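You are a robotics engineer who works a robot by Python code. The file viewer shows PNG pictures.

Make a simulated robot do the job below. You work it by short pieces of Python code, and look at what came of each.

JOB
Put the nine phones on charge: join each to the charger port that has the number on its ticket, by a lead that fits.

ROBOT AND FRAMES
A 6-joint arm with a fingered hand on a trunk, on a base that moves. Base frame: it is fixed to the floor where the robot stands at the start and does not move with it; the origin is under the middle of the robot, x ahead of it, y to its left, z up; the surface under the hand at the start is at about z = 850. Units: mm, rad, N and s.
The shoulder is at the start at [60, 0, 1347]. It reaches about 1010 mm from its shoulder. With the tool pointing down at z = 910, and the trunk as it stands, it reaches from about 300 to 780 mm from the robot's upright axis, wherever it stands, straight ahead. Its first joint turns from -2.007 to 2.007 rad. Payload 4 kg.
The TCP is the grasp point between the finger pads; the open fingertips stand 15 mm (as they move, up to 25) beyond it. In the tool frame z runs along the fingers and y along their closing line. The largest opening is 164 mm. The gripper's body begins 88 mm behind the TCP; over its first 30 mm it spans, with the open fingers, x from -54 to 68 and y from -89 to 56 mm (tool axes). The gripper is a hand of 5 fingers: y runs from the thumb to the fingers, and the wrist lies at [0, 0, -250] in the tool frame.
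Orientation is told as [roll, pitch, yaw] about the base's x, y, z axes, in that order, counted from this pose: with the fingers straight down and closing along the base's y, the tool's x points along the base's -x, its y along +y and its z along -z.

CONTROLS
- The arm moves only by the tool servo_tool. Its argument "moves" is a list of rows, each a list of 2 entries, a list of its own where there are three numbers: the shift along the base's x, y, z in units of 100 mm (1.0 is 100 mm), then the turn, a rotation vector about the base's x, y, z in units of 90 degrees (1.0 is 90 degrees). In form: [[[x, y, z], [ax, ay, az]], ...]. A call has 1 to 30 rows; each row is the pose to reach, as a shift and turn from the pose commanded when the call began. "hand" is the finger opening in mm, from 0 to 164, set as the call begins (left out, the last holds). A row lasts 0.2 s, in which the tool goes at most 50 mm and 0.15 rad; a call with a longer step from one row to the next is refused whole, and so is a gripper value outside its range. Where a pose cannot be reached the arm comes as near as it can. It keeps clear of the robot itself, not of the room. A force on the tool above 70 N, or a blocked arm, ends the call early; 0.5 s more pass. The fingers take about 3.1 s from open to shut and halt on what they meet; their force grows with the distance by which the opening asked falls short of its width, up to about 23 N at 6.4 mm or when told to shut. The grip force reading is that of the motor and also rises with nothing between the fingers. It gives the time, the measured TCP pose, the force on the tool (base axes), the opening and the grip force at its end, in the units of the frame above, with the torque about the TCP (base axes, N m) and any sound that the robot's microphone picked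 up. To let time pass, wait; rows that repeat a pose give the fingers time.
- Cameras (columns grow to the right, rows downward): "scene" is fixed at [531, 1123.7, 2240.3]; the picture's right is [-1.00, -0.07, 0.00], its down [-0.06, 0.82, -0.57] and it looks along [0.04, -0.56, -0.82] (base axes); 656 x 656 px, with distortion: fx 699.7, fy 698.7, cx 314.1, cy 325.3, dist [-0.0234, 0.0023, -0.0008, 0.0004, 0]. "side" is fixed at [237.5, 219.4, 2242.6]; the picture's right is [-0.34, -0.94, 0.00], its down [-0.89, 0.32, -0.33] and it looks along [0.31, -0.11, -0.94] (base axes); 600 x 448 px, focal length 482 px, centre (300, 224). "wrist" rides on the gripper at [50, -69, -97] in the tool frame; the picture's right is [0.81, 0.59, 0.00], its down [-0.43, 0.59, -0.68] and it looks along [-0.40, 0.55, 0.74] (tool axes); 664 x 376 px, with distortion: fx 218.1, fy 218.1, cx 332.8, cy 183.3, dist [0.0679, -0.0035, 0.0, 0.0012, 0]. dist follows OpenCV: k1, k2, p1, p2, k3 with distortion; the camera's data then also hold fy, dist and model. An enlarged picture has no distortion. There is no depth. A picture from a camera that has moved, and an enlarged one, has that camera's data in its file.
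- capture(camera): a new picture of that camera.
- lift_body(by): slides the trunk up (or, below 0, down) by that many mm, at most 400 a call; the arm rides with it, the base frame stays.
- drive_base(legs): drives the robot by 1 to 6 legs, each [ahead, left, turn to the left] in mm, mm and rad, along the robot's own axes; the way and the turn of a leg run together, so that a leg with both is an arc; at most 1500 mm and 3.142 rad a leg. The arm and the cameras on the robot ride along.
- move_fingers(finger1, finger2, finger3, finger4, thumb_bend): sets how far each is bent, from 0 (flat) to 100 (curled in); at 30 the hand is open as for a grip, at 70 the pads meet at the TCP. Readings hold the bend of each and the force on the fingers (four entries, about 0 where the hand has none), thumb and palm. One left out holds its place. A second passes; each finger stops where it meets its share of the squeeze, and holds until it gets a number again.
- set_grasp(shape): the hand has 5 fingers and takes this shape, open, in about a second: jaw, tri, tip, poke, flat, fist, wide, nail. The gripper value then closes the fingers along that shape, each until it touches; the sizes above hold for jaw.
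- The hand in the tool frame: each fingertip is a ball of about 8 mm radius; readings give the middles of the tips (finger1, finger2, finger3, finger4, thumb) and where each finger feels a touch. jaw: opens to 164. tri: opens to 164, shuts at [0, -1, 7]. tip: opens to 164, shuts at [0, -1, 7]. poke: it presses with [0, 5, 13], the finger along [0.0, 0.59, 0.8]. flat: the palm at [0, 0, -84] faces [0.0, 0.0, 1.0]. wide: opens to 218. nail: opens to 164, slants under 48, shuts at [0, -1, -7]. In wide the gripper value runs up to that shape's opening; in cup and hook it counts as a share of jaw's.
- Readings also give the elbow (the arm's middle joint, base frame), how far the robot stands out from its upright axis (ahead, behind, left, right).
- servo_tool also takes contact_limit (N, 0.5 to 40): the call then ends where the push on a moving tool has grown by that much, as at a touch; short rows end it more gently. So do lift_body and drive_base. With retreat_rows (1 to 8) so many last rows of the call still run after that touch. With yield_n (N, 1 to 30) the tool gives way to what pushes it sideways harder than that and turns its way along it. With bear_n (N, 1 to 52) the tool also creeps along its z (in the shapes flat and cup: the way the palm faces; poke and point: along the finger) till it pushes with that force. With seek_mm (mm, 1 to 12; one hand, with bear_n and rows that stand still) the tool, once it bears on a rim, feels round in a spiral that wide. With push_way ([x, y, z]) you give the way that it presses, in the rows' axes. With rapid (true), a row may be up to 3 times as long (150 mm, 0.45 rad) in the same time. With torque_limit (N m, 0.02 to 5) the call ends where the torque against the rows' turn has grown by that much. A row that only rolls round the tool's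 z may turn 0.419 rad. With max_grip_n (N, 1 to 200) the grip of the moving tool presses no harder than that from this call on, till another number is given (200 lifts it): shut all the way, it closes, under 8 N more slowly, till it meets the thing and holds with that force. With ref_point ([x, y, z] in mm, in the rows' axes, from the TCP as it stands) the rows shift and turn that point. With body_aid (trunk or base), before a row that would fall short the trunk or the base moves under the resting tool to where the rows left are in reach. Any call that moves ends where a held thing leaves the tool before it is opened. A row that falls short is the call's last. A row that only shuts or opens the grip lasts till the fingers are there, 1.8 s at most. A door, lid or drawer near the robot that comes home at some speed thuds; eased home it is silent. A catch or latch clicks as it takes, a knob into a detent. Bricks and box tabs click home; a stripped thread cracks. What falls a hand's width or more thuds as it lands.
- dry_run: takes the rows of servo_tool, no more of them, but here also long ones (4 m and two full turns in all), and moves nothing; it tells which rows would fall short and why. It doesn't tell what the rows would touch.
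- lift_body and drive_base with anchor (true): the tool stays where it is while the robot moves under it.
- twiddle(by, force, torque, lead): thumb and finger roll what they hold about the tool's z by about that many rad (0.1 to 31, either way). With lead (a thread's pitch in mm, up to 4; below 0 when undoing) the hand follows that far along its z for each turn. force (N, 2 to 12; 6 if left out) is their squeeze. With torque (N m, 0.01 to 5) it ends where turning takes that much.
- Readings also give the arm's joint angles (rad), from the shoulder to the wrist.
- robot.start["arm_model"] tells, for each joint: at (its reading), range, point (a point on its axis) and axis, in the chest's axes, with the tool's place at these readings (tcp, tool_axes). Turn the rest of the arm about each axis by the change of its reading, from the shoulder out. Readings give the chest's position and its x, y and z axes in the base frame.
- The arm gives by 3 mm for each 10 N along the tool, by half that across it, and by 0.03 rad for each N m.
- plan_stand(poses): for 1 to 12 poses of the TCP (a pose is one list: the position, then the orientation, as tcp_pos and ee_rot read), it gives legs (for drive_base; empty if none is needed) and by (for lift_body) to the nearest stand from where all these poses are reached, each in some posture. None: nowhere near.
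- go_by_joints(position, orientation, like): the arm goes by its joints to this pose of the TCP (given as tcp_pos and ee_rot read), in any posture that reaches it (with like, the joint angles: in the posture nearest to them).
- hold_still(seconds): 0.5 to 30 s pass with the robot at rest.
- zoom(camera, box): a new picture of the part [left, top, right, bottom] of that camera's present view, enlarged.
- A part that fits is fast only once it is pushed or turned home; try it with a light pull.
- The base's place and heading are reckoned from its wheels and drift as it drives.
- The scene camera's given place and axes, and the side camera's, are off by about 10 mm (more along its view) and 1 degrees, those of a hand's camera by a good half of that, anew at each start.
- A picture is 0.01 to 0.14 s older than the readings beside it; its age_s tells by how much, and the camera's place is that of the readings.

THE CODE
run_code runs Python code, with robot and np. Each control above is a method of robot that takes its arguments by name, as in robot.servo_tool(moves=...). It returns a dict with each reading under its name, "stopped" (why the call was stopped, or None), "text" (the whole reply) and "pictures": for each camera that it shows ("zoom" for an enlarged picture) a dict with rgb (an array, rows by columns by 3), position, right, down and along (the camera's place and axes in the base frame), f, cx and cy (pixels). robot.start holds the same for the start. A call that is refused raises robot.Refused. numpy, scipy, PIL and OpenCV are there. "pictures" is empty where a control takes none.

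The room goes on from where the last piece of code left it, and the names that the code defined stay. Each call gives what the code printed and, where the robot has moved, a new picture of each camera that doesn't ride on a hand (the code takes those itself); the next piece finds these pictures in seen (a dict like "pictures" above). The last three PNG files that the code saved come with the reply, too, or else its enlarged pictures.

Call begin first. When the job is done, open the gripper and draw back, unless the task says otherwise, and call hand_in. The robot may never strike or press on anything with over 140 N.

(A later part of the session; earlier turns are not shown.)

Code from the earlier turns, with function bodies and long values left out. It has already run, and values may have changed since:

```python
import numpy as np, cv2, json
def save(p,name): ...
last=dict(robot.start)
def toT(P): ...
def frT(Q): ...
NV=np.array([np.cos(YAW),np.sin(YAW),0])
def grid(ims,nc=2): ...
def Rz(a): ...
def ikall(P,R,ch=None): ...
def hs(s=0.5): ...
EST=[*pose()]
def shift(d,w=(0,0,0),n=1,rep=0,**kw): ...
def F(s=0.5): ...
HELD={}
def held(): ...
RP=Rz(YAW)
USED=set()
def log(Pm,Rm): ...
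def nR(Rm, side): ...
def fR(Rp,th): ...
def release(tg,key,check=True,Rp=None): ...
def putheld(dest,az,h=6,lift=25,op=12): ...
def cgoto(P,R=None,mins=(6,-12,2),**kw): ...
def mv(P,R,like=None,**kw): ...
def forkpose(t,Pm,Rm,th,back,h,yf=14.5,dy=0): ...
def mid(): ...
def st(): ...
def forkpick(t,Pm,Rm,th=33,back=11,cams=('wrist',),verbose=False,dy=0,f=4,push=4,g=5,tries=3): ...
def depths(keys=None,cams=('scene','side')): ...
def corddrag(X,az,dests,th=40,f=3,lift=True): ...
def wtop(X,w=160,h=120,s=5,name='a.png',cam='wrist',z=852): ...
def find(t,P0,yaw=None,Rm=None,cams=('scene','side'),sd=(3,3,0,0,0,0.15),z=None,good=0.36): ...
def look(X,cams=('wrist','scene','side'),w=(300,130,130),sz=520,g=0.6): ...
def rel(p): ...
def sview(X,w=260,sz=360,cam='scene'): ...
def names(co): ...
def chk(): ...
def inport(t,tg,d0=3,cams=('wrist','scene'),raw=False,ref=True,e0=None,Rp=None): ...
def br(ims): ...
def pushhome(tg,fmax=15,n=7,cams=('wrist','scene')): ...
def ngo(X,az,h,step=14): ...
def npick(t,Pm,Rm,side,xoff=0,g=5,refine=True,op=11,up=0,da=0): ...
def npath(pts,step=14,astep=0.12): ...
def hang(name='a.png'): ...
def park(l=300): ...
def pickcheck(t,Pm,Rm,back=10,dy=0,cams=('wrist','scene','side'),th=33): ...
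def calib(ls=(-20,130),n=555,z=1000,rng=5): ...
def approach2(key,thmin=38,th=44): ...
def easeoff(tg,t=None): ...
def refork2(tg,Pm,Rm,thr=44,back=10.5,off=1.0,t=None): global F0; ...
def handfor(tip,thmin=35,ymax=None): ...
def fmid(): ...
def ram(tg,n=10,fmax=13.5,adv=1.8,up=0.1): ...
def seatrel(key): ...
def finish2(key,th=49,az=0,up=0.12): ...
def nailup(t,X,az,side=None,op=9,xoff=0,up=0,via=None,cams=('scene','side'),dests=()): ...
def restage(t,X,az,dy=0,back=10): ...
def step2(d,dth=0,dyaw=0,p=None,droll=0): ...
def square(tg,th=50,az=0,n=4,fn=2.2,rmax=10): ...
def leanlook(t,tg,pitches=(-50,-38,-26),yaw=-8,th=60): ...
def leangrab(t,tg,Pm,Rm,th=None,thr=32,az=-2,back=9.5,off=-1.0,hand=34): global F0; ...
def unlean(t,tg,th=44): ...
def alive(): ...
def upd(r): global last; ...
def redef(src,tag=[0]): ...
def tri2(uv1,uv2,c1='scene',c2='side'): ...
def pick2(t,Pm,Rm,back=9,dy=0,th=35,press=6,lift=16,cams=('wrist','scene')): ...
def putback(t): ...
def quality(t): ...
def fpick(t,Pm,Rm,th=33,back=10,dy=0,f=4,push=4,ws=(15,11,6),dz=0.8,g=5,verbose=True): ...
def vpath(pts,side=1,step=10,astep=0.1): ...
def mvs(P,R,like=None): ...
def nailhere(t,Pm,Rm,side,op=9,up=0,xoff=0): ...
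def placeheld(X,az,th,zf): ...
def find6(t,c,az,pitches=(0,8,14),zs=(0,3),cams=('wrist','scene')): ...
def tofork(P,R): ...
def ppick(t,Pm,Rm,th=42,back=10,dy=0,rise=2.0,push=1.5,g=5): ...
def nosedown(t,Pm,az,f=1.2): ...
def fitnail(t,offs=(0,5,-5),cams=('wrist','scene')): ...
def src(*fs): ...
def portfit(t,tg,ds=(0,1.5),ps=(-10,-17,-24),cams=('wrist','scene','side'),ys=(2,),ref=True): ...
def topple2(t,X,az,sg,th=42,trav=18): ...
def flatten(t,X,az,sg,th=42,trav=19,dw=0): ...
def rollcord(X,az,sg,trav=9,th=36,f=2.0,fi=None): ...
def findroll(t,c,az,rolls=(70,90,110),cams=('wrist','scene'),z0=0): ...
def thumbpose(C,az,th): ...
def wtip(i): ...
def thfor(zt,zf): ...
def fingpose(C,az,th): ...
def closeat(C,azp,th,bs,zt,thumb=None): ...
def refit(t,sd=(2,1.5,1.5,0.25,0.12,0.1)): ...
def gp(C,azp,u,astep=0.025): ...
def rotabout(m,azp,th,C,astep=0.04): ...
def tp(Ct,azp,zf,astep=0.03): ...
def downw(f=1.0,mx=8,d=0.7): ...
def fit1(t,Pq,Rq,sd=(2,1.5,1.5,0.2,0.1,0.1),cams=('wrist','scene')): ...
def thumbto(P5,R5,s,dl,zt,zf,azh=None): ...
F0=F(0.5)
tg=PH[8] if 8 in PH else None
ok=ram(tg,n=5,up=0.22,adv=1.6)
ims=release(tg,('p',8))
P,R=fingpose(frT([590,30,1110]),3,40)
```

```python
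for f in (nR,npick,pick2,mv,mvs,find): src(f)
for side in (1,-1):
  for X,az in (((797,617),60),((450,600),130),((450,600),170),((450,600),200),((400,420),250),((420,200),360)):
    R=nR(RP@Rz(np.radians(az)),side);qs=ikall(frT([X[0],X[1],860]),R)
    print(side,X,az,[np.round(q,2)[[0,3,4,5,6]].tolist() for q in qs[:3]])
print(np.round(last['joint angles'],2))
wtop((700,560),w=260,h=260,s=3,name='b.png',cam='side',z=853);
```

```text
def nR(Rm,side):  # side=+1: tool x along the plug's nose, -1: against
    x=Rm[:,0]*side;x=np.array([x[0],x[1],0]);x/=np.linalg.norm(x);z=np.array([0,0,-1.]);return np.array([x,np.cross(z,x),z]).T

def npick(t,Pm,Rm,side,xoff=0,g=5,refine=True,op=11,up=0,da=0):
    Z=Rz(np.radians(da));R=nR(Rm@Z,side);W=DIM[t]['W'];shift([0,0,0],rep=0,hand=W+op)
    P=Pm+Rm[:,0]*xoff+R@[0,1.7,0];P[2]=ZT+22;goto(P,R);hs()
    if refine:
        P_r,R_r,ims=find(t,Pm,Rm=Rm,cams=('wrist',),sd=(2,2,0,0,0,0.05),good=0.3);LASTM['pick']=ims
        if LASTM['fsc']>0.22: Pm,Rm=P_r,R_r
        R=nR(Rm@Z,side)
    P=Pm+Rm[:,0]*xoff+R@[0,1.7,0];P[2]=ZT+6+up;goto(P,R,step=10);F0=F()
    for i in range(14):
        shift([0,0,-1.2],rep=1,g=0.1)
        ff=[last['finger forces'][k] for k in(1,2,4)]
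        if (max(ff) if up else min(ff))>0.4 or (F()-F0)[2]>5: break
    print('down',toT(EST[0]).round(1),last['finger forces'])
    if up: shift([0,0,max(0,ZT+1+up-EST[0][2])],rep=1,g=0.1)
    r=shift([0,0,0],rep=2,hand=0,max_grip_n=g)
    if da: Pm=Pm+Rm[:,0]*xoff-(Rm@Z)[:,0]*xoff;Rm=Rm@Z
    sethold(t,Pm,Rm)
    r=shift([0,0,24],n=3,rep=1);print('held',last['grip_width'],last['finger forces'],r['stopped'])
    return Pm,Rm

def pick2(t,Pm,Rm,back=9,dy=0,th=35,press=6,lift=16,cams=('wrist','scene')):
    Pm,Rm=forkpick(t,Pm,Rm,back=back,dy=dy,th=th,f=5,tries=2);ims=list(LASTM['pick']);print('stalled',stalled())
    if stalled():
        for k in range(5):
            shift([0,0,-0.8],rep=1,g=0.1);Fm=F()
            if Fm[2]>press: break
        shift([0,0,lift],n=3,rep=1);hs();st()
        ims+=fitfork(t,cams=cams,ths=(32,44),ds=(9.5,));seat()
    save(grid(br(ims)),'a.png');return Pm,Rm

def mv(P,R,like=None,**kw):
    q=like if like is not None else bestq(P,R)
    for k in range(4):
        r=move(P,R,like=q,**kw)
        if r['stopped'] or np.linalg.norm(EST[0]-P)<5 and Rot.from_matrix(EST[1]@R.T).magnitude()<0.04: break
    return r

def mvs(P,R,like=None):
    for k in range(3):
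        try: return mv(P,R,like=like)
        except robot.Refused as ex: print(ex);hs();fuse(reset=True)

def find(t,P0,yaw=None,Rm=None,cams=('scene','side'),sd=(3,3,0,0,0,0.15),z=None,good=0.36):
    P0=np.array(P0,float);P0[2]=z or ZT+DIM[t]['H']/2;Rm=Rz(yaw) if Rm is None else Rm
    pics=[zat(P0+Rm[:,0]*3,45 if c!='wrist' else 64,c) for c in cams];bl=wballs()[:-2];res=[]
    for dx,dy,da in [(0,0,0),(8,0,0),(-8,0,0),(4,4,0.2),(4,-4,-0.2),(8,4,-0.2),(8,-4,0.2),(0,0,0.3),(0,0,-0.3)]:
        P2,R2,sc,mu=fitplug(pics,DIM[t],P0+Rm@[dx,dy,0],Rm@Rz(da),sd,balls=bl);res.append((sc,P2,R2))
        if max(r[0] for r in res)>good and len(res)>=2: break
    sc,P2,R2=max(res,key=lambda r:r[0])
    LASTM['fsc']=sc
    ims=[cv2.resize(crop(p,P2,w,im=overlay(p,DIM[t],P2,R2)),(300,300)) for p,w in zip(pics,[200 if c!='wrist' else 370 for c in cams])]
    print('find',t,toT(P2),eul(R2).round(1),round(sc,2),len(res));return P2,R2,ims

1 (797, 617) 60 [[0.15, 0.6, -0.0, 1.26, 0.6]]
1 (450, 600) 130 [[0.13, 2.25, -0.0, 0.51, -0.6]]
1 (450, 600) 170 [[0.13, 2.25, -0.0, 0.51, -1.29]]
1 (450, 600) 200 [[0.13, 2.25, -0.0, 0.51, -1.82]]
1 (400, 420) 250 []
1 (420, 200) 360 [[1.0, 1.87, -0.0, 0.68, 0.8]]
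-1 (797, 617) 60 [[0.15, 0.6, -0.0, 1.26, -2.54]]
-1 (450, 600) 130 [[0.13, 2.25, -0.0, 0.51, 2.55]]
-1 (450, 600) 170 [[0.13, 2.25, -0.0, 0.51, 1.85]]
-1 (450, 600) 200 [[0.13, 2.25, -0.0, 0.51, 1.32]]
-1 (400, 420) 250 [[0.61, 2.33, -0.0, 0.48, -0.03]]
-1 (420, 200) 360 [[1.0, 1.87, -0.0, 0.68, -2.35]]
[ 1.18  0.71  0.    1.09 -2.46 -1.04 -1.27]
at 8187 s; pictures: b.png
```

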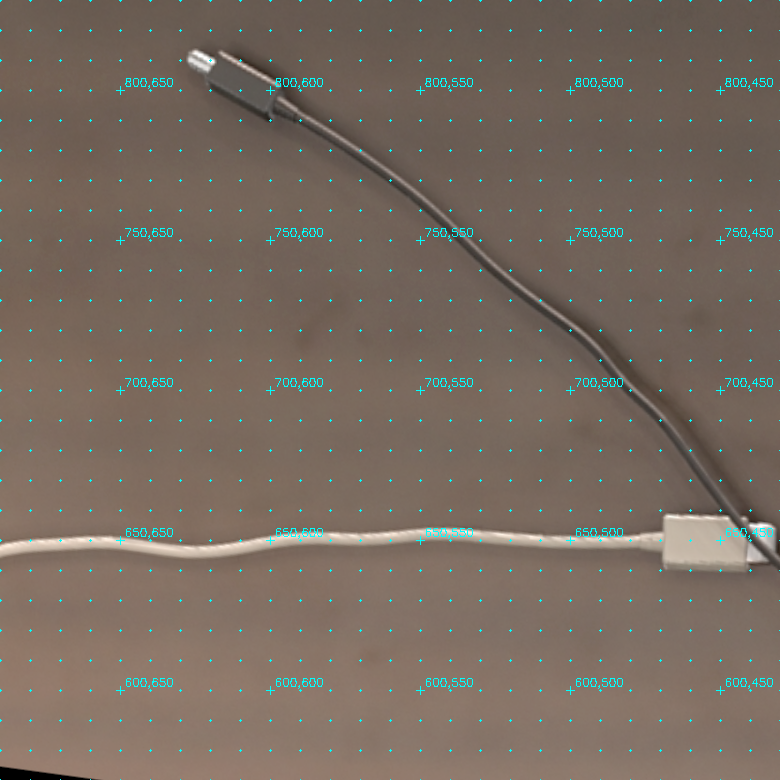

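```python
P,R=fingpose(frT([500,250,1120]),10,35);cgoto(P,R,step=25);
P,R=fingpose(frT([580,600,1080]),40,25);cgoto(P,R,step=25);hs()
ok=nailup('B',(801,610),61,side=1,via=[700,620,1030]);print(ok)
```

```text
find B [800.23 607.72 854.75] [ 0.   0.  60.2] 0.41 2
find B [799.44 605.4  854.75] [ 0.   0.  60.3] 0.45 2
down [800.2 603.3 848.1] [0.1, 1.8, 0.8, 0.0, 2.6, 0.1]
held 10.6 [0.1, 2.4, 2.0, 0.0, 4.3, 0.0] None
[0.18 1.24 0.   0.63 0.   1.27 0.56]
True
at 8225 s; pictures: scene, side, a.png
```

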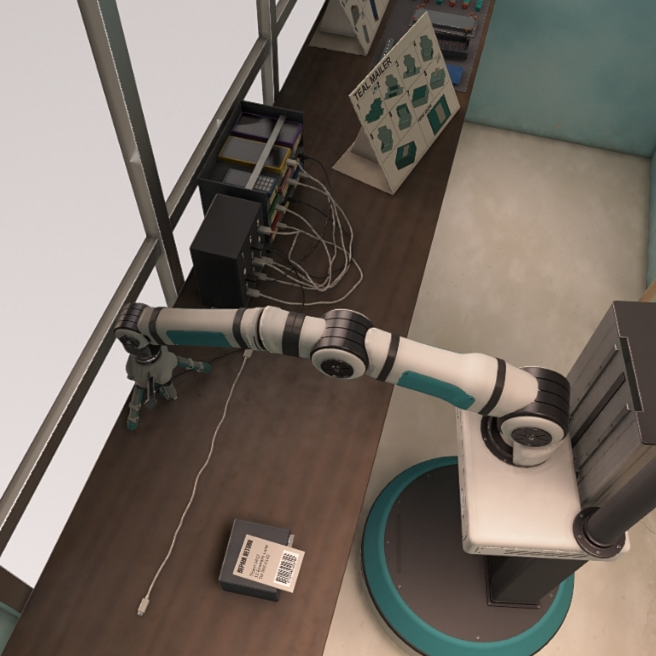

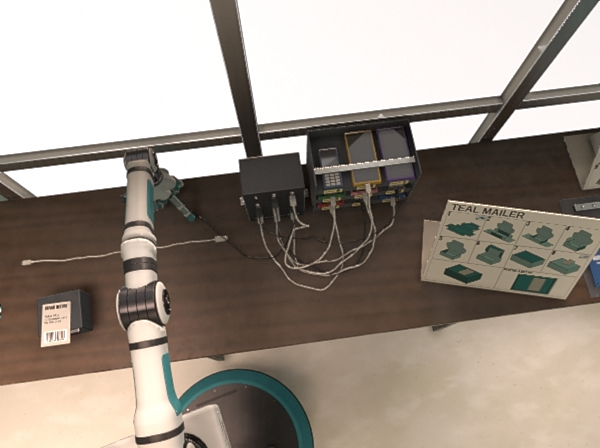

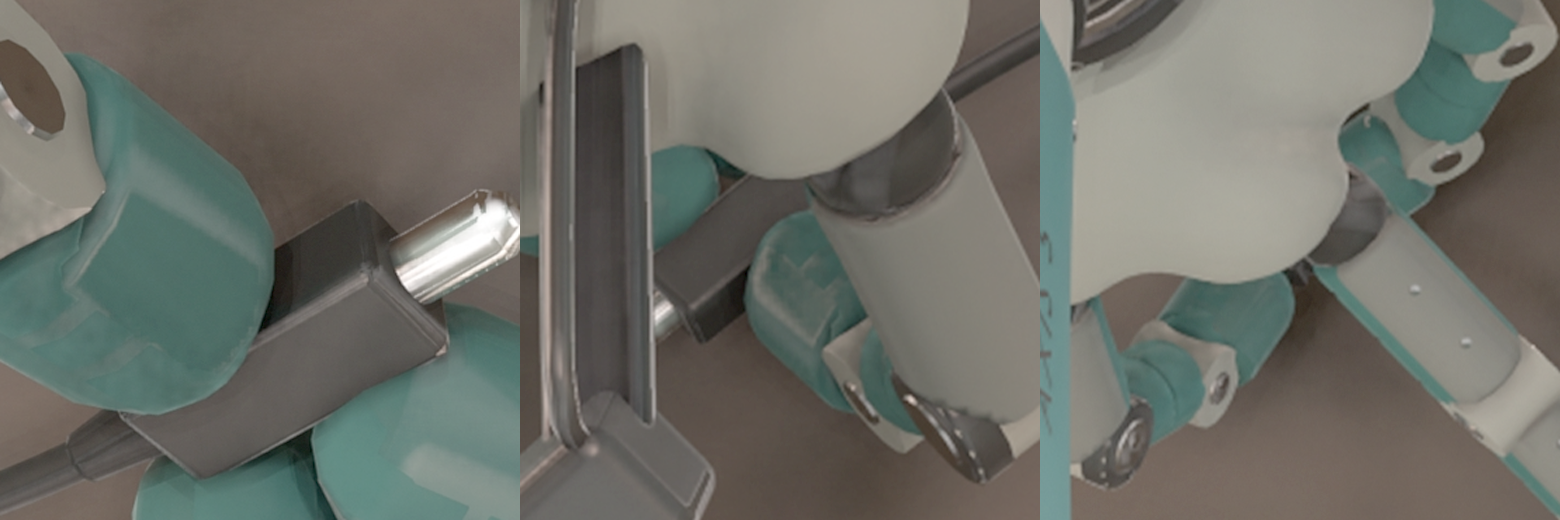

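```python
npath([((770,590),65,90),((660,640),90,100),((550,655),115,70),((480,645),138,30)])
c,Rp=putheld((480,645),138,h=1.5,lift=20)
cgoto(EST[0]+[0,0,60],step=20);hs()
Pm,Rm,ims=find('B',c,Rm=Rp,cams=('wrist','scene'),sd=(4,4,0,0,0,0.2))
save(grid(br(ims)),'a.png');wtop((540,450),w=520,h=320,s=2,name='b.png',cam='scene',z=853);
```

```text
npath [479. 645. 880.] [ 0.05  0.39  0.    2.15  0.01  0.6  -0.67] 10.2 [0.0, 2.4, 3.1, 0.0, 5.1] None
find B [480.05 647.11 854.75] [  0.   0. 143.] 0.35 9
at 8239 s; pictures: scene, side, a.png, b.png
```

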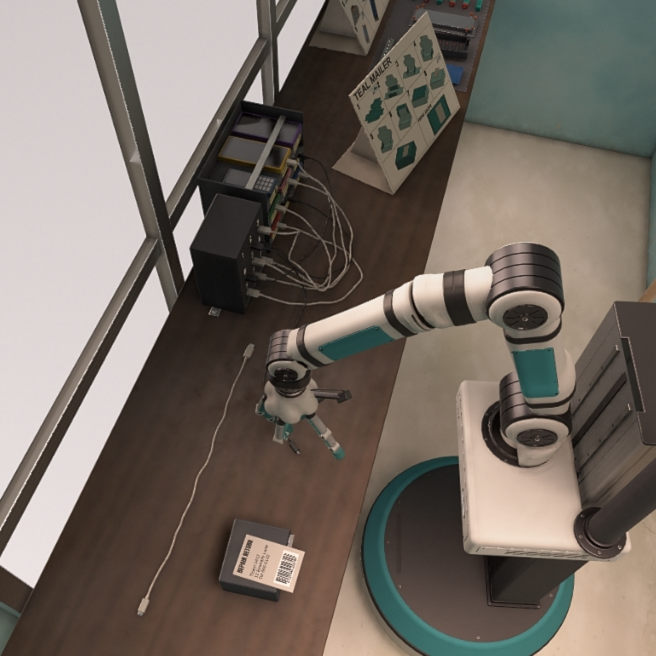

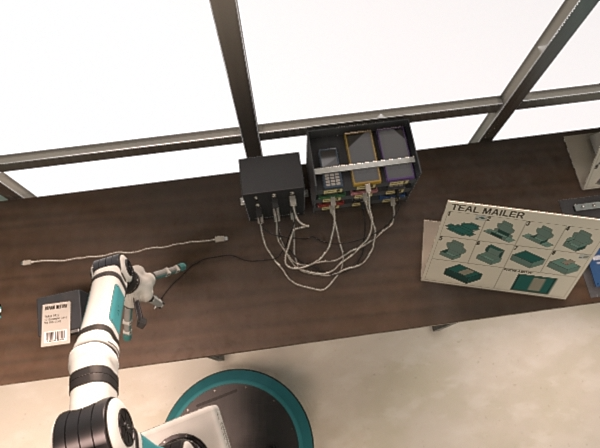

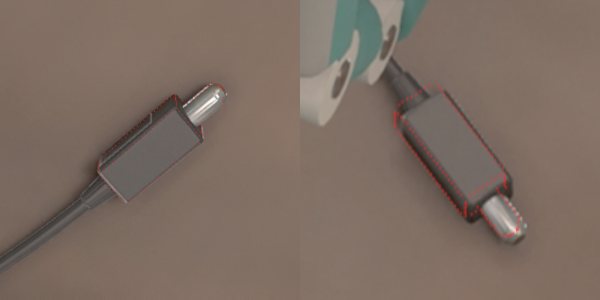

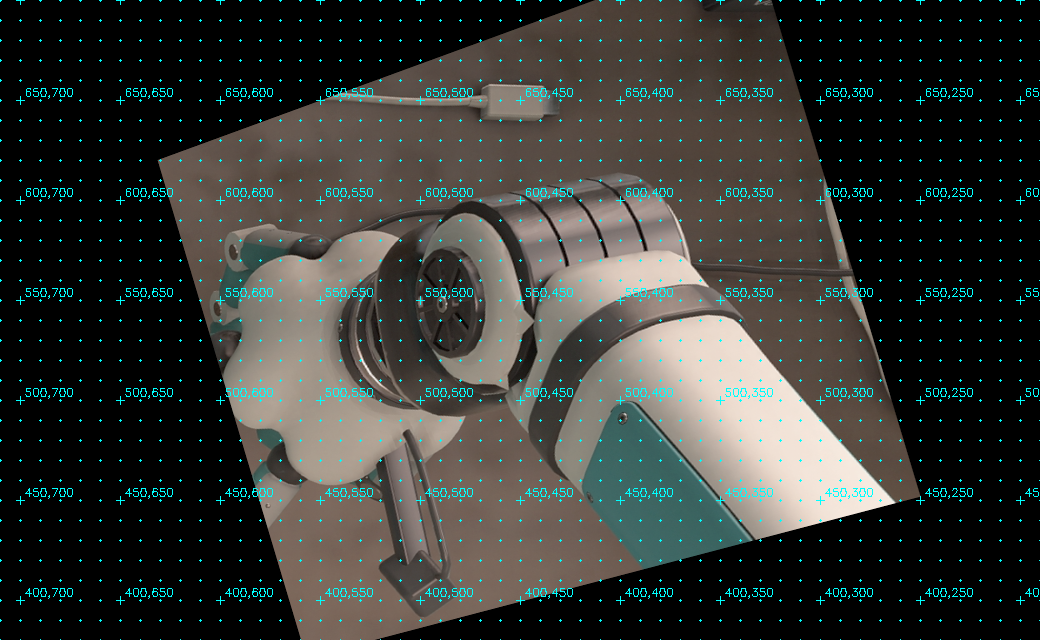

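```python
ok=nailhere('B',Pm,Rm,-1);print(ok,np.round(last['joint angles'],2))
assert ok
npath([((440,590),170,35),((390,470),220,35),((355,340),270,35),((370,245),325,35),((418,205),365,22)])
wtop((450,300),w=400,h=320,s=2.5,name='b.png',cam='scene',z=853);
```

```text
find B [479.1  645.37 854.75] [  0.    0.  144.8] 0.28 9
down [478.4 644.5 849.4] [0.0, 1.8, 0.8, 0.1, 1.3, 0.1]
held 11.2 [0.1, 2.6, 2.8, 0.0, 4.8, 0.0] None
True [0.04 0.4  0.   2.15 0.01 0.59 2.36]
npath [418. 205. 872.] [ 1.    0.56  0.    1.89  0.    0.69 -2.44] 10.5 [0.1, 2.3, 2.2, 0.0, 3.8] None
at 8270 s; pictures: scene, side, b.png
```

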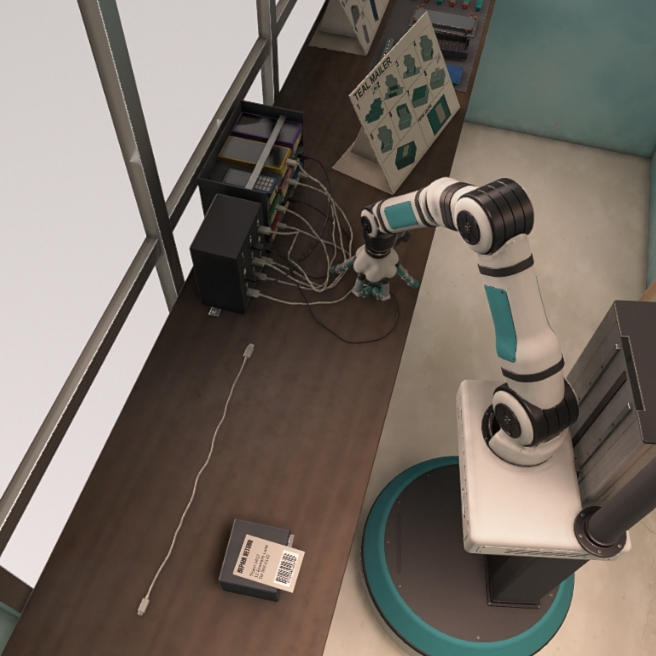

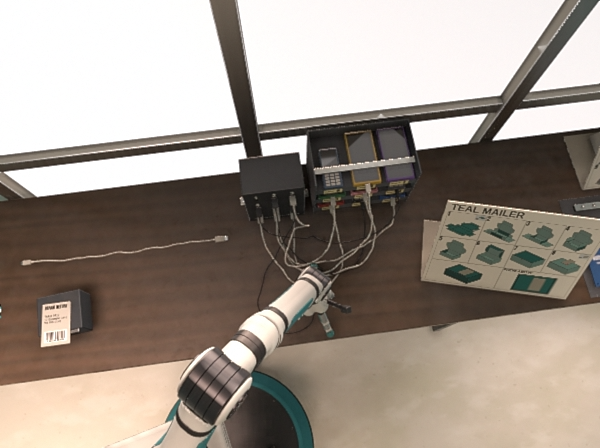

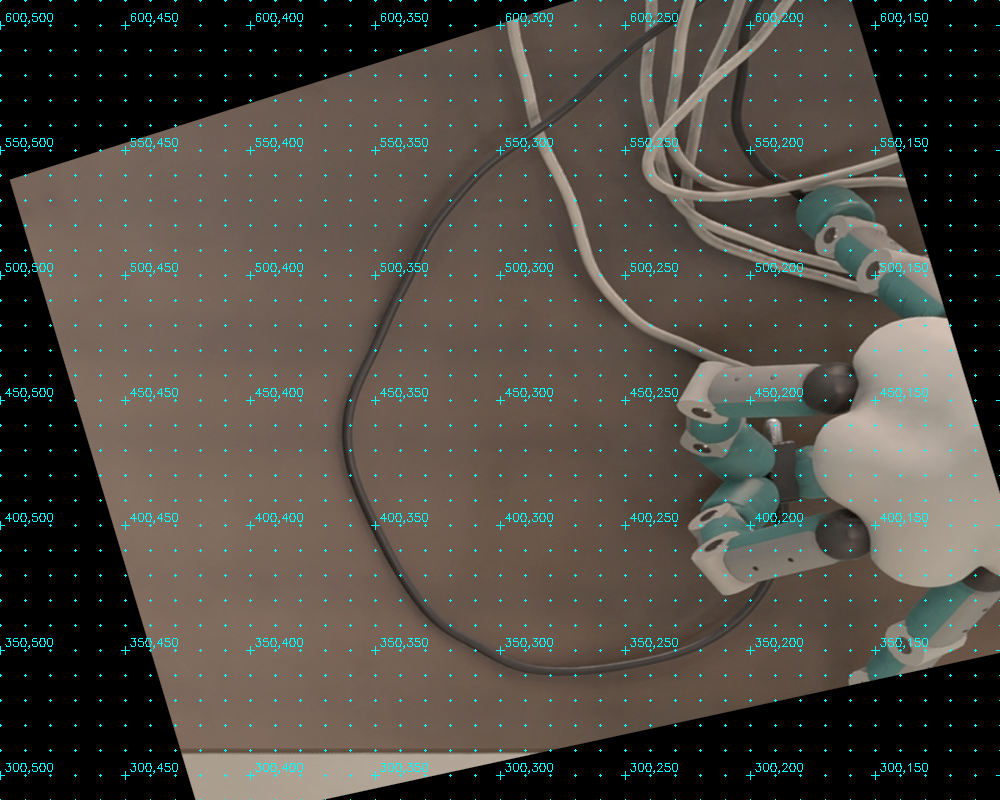

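```python
print([toT(wtip(i)).round(1) for i in range(5)],toT(EST[0]))
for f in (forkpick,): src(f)
wtop((480,200),w=300,h=220,s=3.2,name='b.png',cam='wrist',z=853);
```

```text
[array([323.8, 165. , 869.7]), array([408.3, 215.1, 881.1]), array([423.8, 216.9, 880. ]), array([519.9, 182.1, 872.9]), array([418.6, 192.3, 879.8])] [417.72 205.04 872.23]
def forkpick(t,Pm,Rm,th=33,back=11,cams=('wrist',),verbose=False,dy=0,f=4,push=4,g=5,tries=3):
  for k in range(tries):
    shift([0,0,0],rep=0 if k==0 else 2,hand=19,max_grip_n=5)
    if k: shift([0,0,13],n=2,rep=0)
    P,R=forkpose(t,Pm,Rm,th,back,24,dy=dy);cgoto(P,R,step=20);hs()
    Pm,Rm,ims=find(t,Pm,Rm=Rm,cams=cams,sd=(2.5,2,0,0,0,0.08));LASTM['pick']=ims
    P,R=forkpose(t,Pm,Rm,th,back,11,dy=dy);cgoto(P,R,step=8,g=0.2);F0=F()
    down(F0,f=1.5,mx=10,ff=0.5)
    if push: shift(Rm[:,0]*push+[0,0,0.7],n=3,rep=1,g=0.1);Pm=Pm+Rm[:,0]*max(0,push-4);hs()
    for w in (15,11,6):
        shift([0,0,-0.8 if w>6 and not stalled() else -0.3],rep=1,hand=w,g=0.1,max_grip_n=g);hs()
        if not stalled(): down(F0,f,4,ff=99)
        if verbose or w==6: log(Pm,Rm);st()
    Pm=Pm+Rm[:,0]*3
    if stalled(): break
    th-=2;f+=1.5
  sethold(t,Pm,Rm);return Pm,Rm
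at 8270 s; pictures: b.png
```

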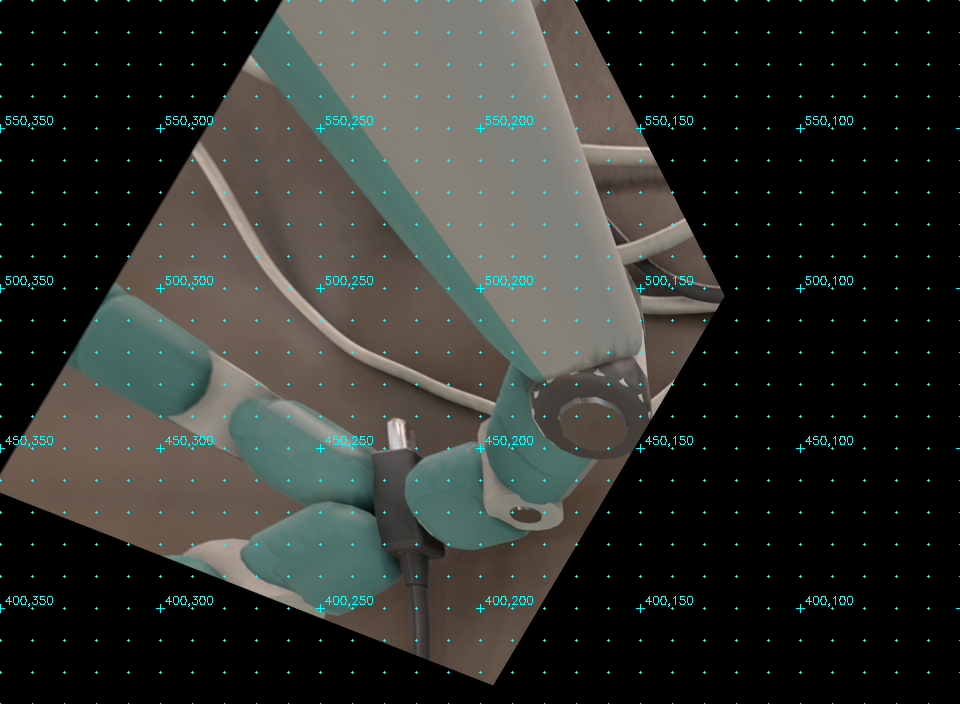

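```python
F0=F(0.5)
npath([((392,205),370,20),((390,205),370,10)],step=5);print((F(0.5)-F0).round(1),last['finger forces'])
c=held()[0].copy();Rp=RP@Rz(np.radians(8))
shift([0,0,0],rep=2,hand=22);shift([0,0,60],n=3,rep=1);HELD.clear()
cgoto(EST[0]+[0,0,50],step=20);upd(robot.set_grasp(shape='tri'));shift([0,0,0],rep=0,hand=19,max_grip_n=5)
c[2]=854.75
Pm,Rm,ims=find('B',c,Rm=Rp,cams=('wrist','scene'),sd=(4,4,0,0,0,0.2))
save(grid(br(ims)),'a.png');wtop((420,260),w=340,h=280,s=2.8,name='b.png',cam='scene',z=853);print(np.round(last['joint angles'],2))
```

```text
npath [390. 205. 860.] [ 1.04  0.55  0.    1.95 -0.    0.64 -2.56] 10.5 [0.0, 2.5, 2.2, 0.1, 3.9] None
[-0.1 -0.1 -0.1] [0.0, 2.4, 2.2, 0.0, 3.9, 0.1]
find B [392.5  195.2  854.75] [  0.    0.  -27.3] 0.23 9
[ 1.04  0.34  0.    1.93 -0.    0.87 -2.56]
at 8282 s; pictures: scene, side, a.png, b.png
```

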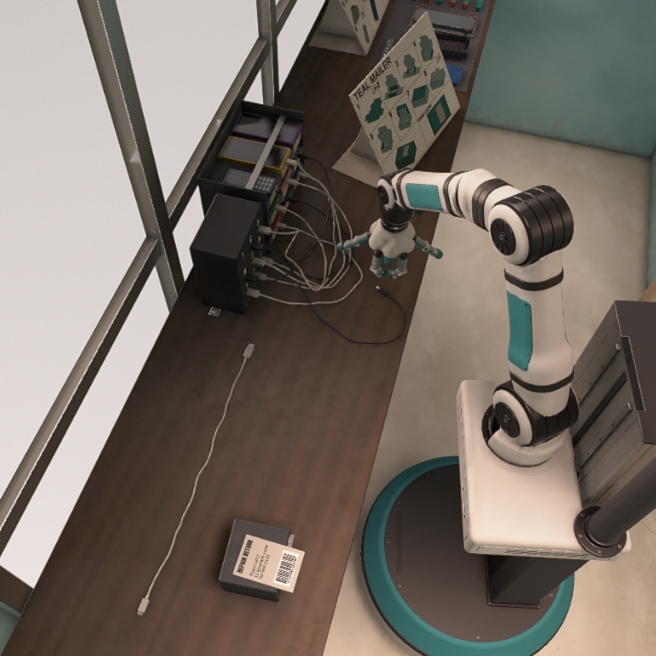

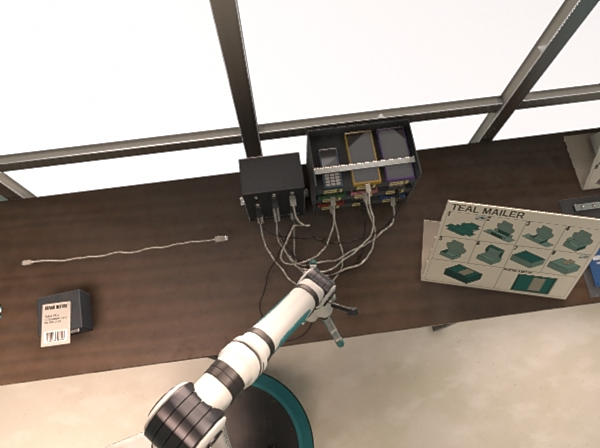

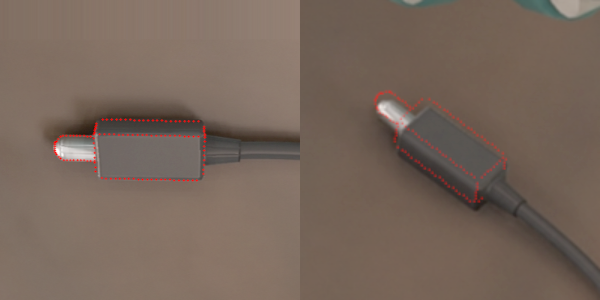

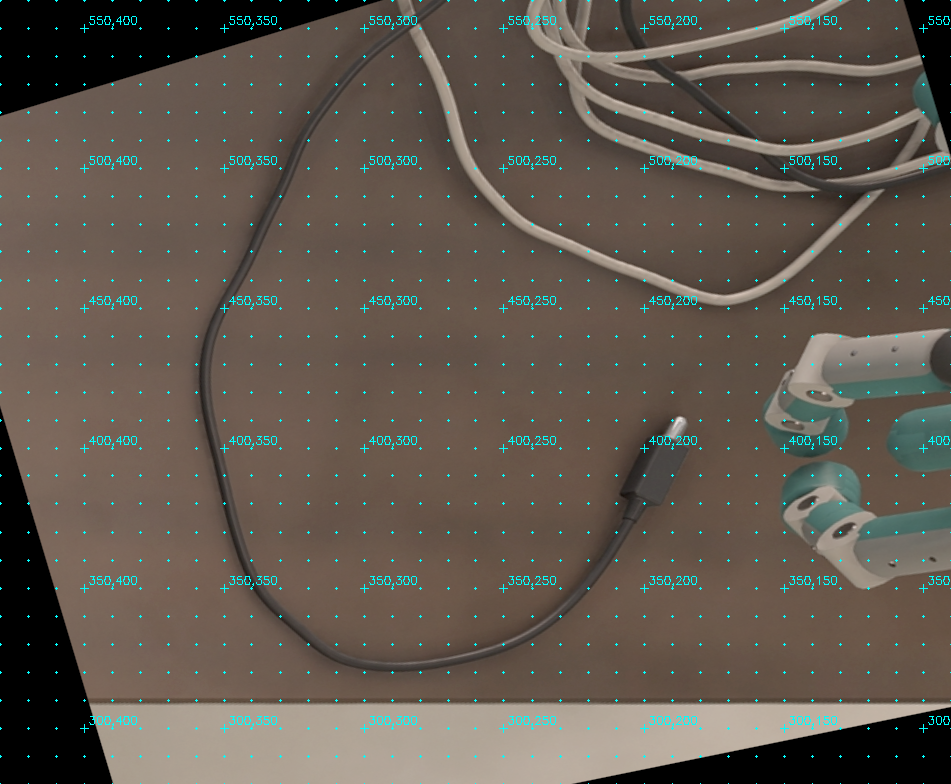

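```python
for dy in (0,5):
    P,R=forkpose('B',Pm,Rm,35,9,11,dy=dy);print([q.round(2).tolist() for q in ikall(P,R)])
P,R=forkpose('B',Pm,Rm,33,10,115,dy=8);tofork(P,R)
P,R=forkpose('B',Pm,Rm,35,10,40,dy=2);cgoto(P,R,step=15);hs()
Pm,Rm,ims=find('B',Pm,Rm=Rm,cams=('wrist',),sd=(3,3,0,0,0,0.1));print(np.round(last['joint angles'],2))
save(grid(br(ims)),'a.png')
```

```text
[[1.2, 0.39, 0.0, 2.37, -1.03, -0.32, -2.56], [1.2, 0.39, 0.0, 2.37, 2.12, 0.33, 0.58]]
[[1.23, 0.4, 0.0, 2.35, -1.21, -0.36, -2.48], [1.23, 0.4, 0.0, 2.35, 1.93, 0.36, 0.66]]
[ 1.23  0.13  0.    2.32 -2.12 -0.41 -1.57]
find B [393.21 196.38 854.75] [  0.   0. -27.] 0.41 2
[ 1.23  0.31  0.    2.37 -1.34 -0.32 -2.28]
at 8291 s; pictures: scene, side, a.png
```

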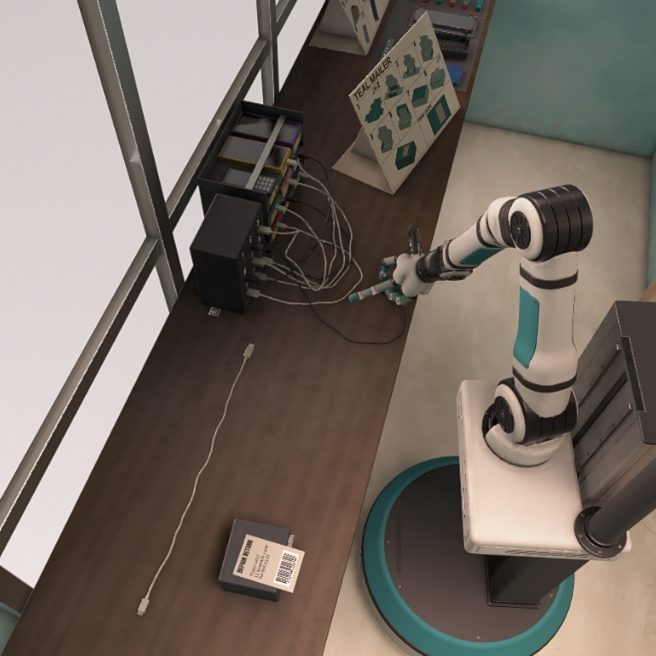

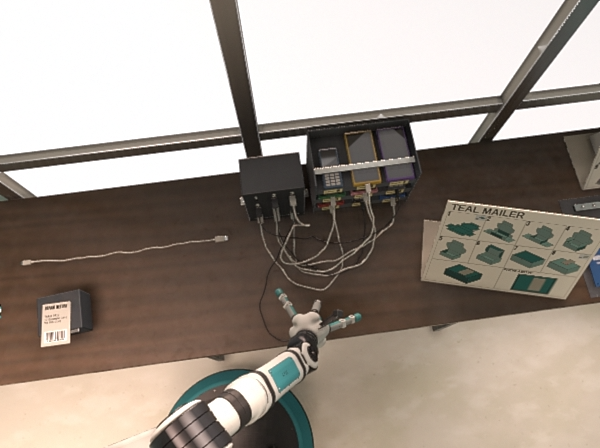

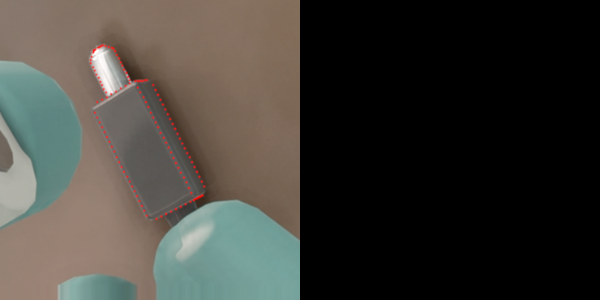

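```python
Pm,Rm=pick2('B',Pm,Rm,back=9,dy=0,th=35);st()
```

```text
find B [392.26 195.85 854.75] [  0.   0. -27.] 0.45 2
b [69.0, 69.0, 66.0] f [0.7, 0.6, 0.0] tips [[-11.8, -5.3, 5.7], [-12.9, 8.5, 6.9], [4.3, 2.1, 19.1]] touch [[-10.2, -0.3, 1.4], [-10.6, 3.8, 1.6], None] F [0.2 0.  0.3]
    [23.0, 69.0, 69.0, 15.0, 66.0] [[6.8, 9.0, 5.7], [-7.0, 9.2, 4.2]] [-0.7, -11.9, 4.0] [0.7, 0.6] 4.6 16.8
stalled True
    [23.0, 70.0, 70.0, 15.0, 67.0] [[7.1, 7.2, 5.0], [-7.4, 7.7, 5.3]] [-0.1, -9.2, 3.8] [1.5, 1.2] 4.8 12.6
[0.36, 0.3]
held [ 0.6 -5.8 24.1] rear [-0.6  4.6 18.3] theta 29.5 rel rpy [-1.5 -0.  -5.4] world [ -0.7  -5.4 -32.5] 0.35
   fingers behind face 8.8, above axis 10.0, side 1.5 [1.5, 1.2]
    [23.0, 70.0, 70.0, 15.0, 67.0] [[7.1, 7.2, 5.0], [-7.4, 7.7, 5.3]] [-0.1, -9.2, 3.8] [1.5, 1.2] 4.8 12.6
at 8326 s; pictures: scene, side, a.png
```

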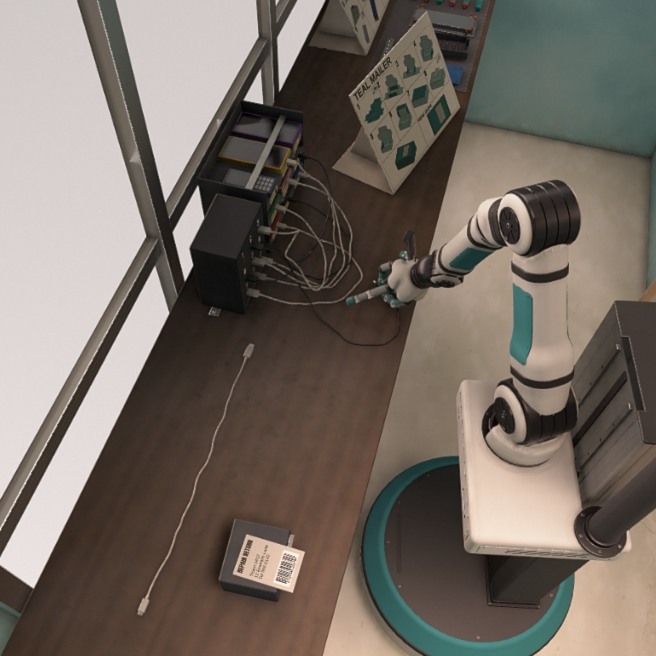

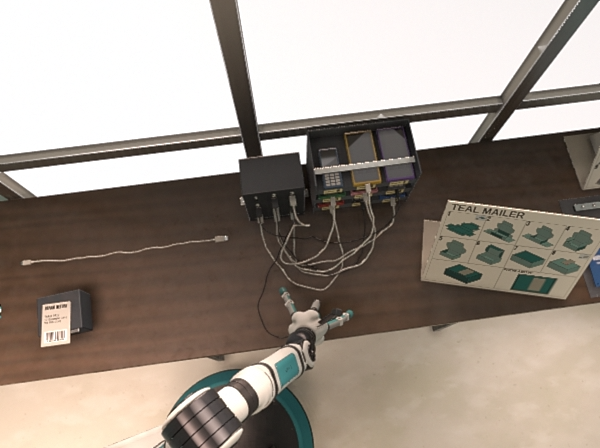

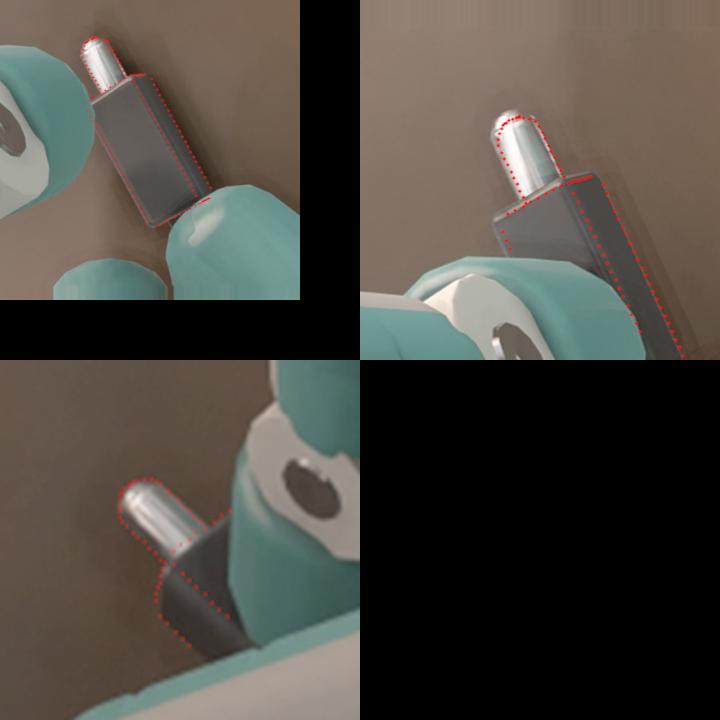

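```python
slidez((410,197),-5,35,885,step=5);st()
P2,R2,i1=refit('B')
placeheld((464,190),12,33,26);P2,R2,i2=refit('B');st()
save(grid(br(i1+i2)),'a.png')
ims=[wtop((455,190),w=90,h=90,s=6,name=None,z=858),wtop((455,190),w=90,h=90,s=6,name=None,z=858,cam='scene')]
save(grid(ims),'b.png')
```

```text
slide [409.8 196.3 885. ] [0.0, 1.3, 1.1, 0.0, 0.0]
    [23.0, 70.0, 70.0, 15.0, 67.0] [[6.9, 7.1, 4.7], [-6.7, 6.9, 5.2]] [0.0, -9.6, 3.6] [1.3, 1.1] 5.1 12.1
[428.6 192.  883.6] [ -8.7  -5.2 -15. ] 0.45 fingers rel rear [-8.6 -1.2  8. ]
[464.6 189.9 868.5] [-9.1 -1.8  1.7] 0.42 fingers rel rear [-9.1 -0.9  8. ]
    [23.0, 70.0, 70.0, 15.0, 67.0] [[6.5, 6.5, 5.4], [-6.7, 6.9, 5.2]] [0.0, -9.6, 3.6] [1.3, 0.9] 5.2 12.1
at 8335 s; pictures: scene, side, a.png, b.png
```

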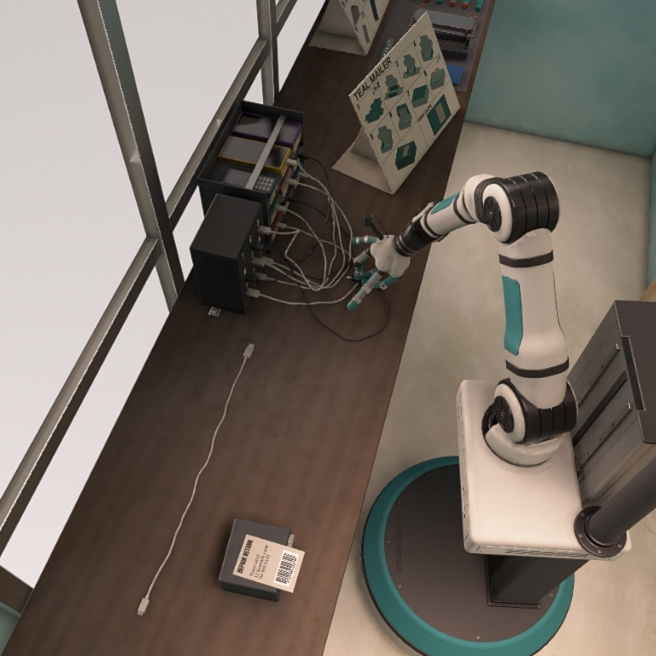

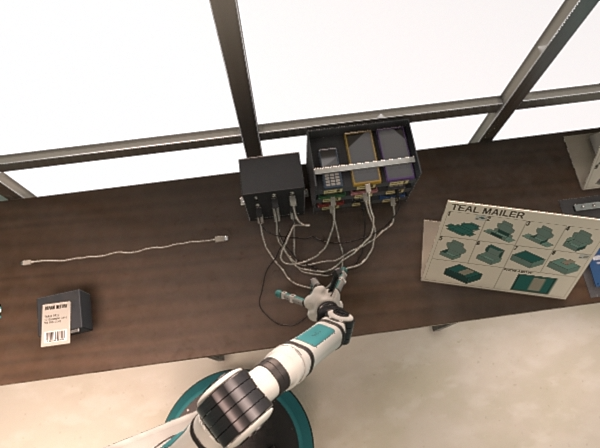

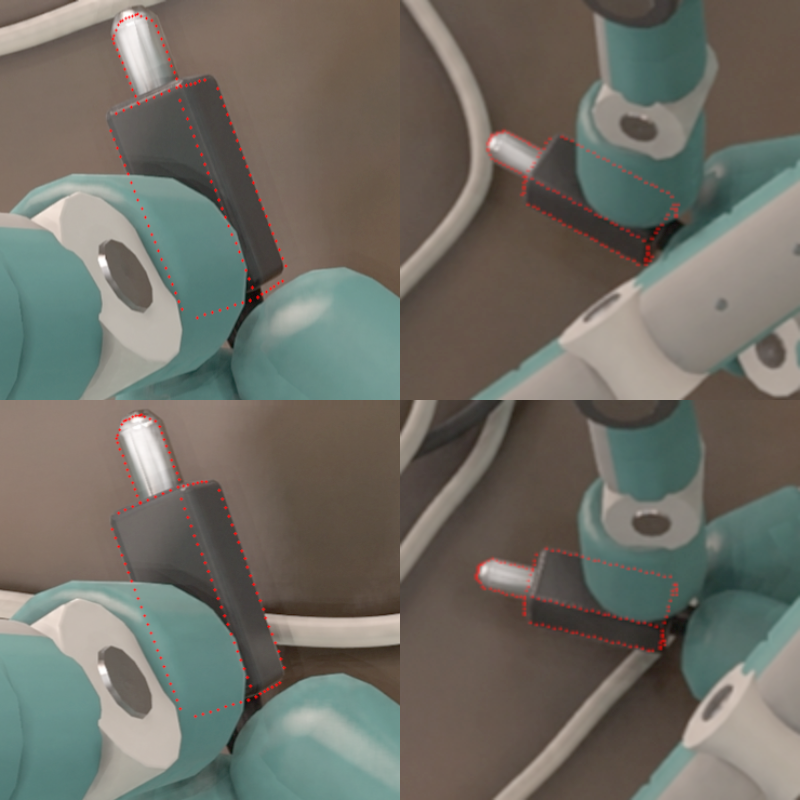

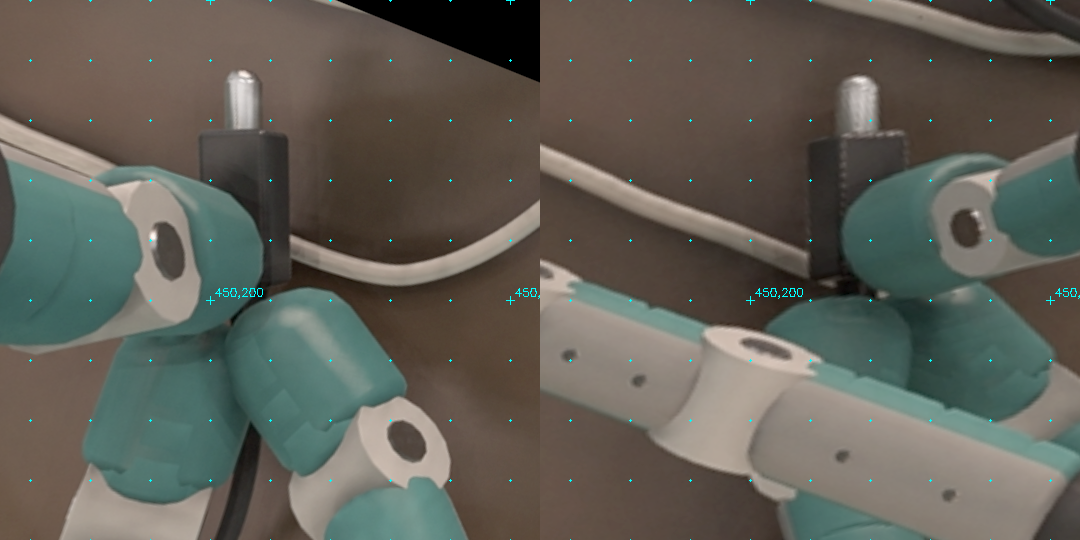

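```python
Pq,Rq=held();m=EST[1].T@(Pq-Rq[:,0]*6-EST[0]);C=Pq-Rq[:,0]*6;C[2]=858.6
R=fR(RP@Rz(np.radians(10)),24);cgoto(C-R@m,R,step=2,astep=0.03,g=0.1);hs();st()
shift(EST[1]@[0,-4,0],n=2,rep=2,hand=22,g=0.1);hs(0.6);st();HELD.clear()
Pm,Rm,i2=find6('B',frT([464,189,857]),-8,pitches=(8,14),zs=(0,));log(Pm,Rm);save(grid(br(i2)),'a.png')
ims=[wtop((455,190),w=80,h=80,s=6.5,name=None,z=858),wtop((455,190),w=80,h=80,s=6.5,name=None,z=858,cam='scene')]
save(grid(ims),'b.png')
```

```text
[23.0, 70.0, 70.0, 15.0, 67.0] [[6.5, 6.5, 5.4], [-6.7, 6.9, 5.2]] [0.0, -9.6, 3.6] [1.3, 0.9] 5.0 12.1
    [0.0, 65.0, 65.0, 11.0, 65.0] [[11.7, 15.4, 7.2], [-11.2, 14.8, 6.9]] [0.4, -19.3, 7.6] [0.0, 0.0] 0.1 21.3
find6 [463.6 186.3 854.6] [ 14.4  19.  -11.7] 0.27 [0.3, 0.3] neck end z 11.2
b [65.0, 65.0, 65.0] f [0.0, 0.0, 0.0] tips [[-20.2, -11.8, 6.9], [-28.1, 8.4, -0.5], [-0.8, 15.1, 22.1]] touch [None, None, None] F [-0.2  0.3  0.1]
at 8339 s; pictures: scene, side, a.png, b.png
```

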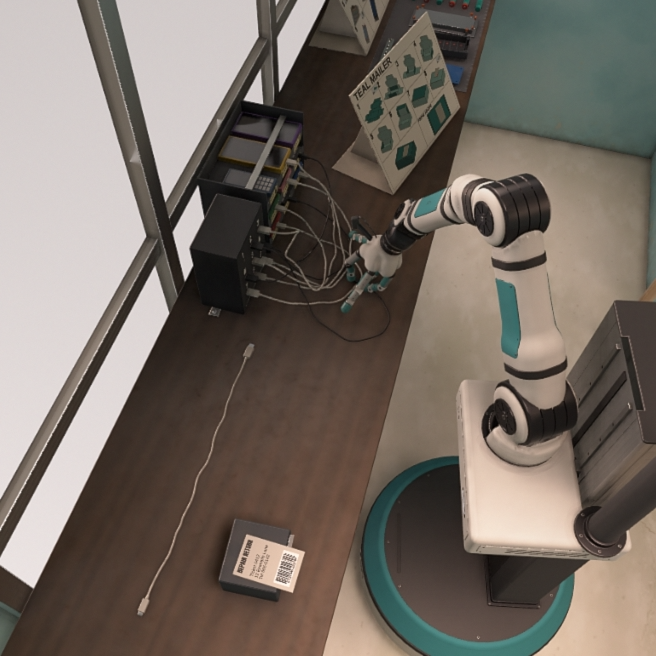

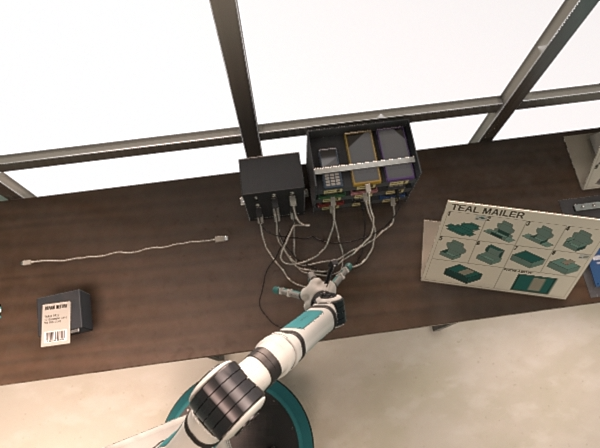

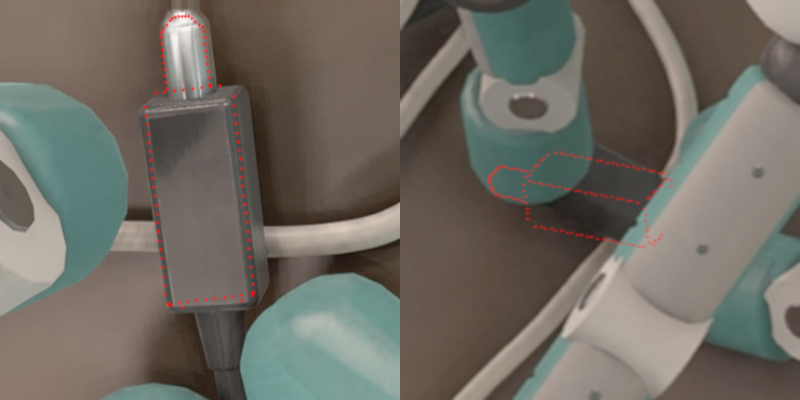

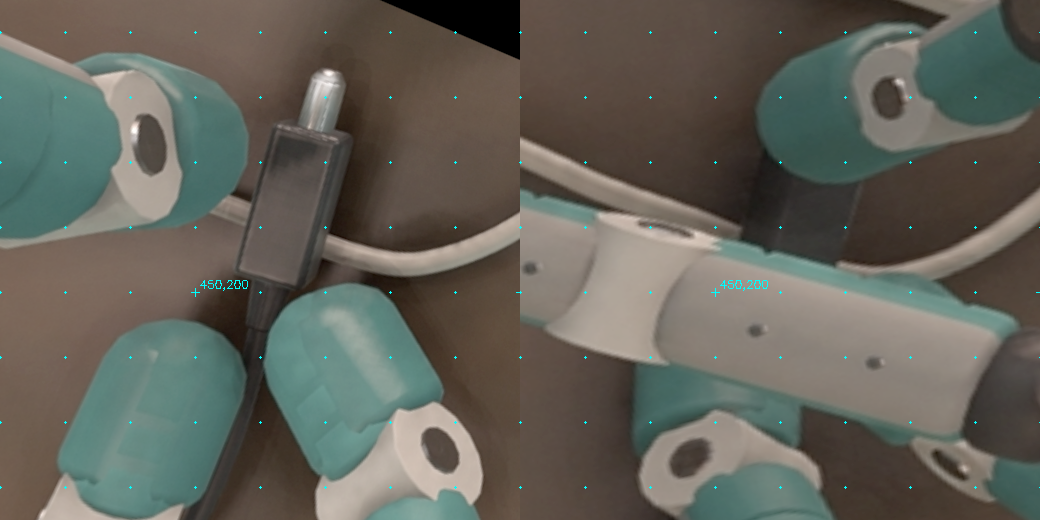

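```python
shift([0,0,0],rep=1,hand=26);hs()
P,R=fingpose(frT([438,190,880]),5,28);cgoto(P,R,step=4,g=0.1)
P,R=fingpose(frT([420,197,885]),-12,42);cgoto(P,R,step=6,g=0.1);hs()
Pm,Rm,i2=find6('B',frT([464,185,857]),-14,pitches=(-5,3,10),zs=(0,2));log(Pm,Rm);save(grid(br(i2)),'a.png')
ims=[wtop((455,190),w=80,h=80,s=6.5,name=None,z=858),wtop((455,190),w=80,h=80,s=6.5,name=None,z=858,cam='scene')]
save(grid(ims),'b.png')
```

```text
find6 [463.7 185.7 857.1] [ -6.7  -2.3 -15.1] 0.34 [0.35, 0.35, 0.34, 0.34, 0.32, 0.27] neck end z 6.3
b [64.0, 64.0, 64.0] f [0.1, 0.1, 0.1] tips [[-43.6, -15.7, 27.7], [-44.5, 8.2, 31.6], [-15.3, -4.8, 53.3]] touch [None, None, None] F [ 0.3 -0.5  0.3]
at 8343 s; pictures: scene, side, a.png, b.png
```

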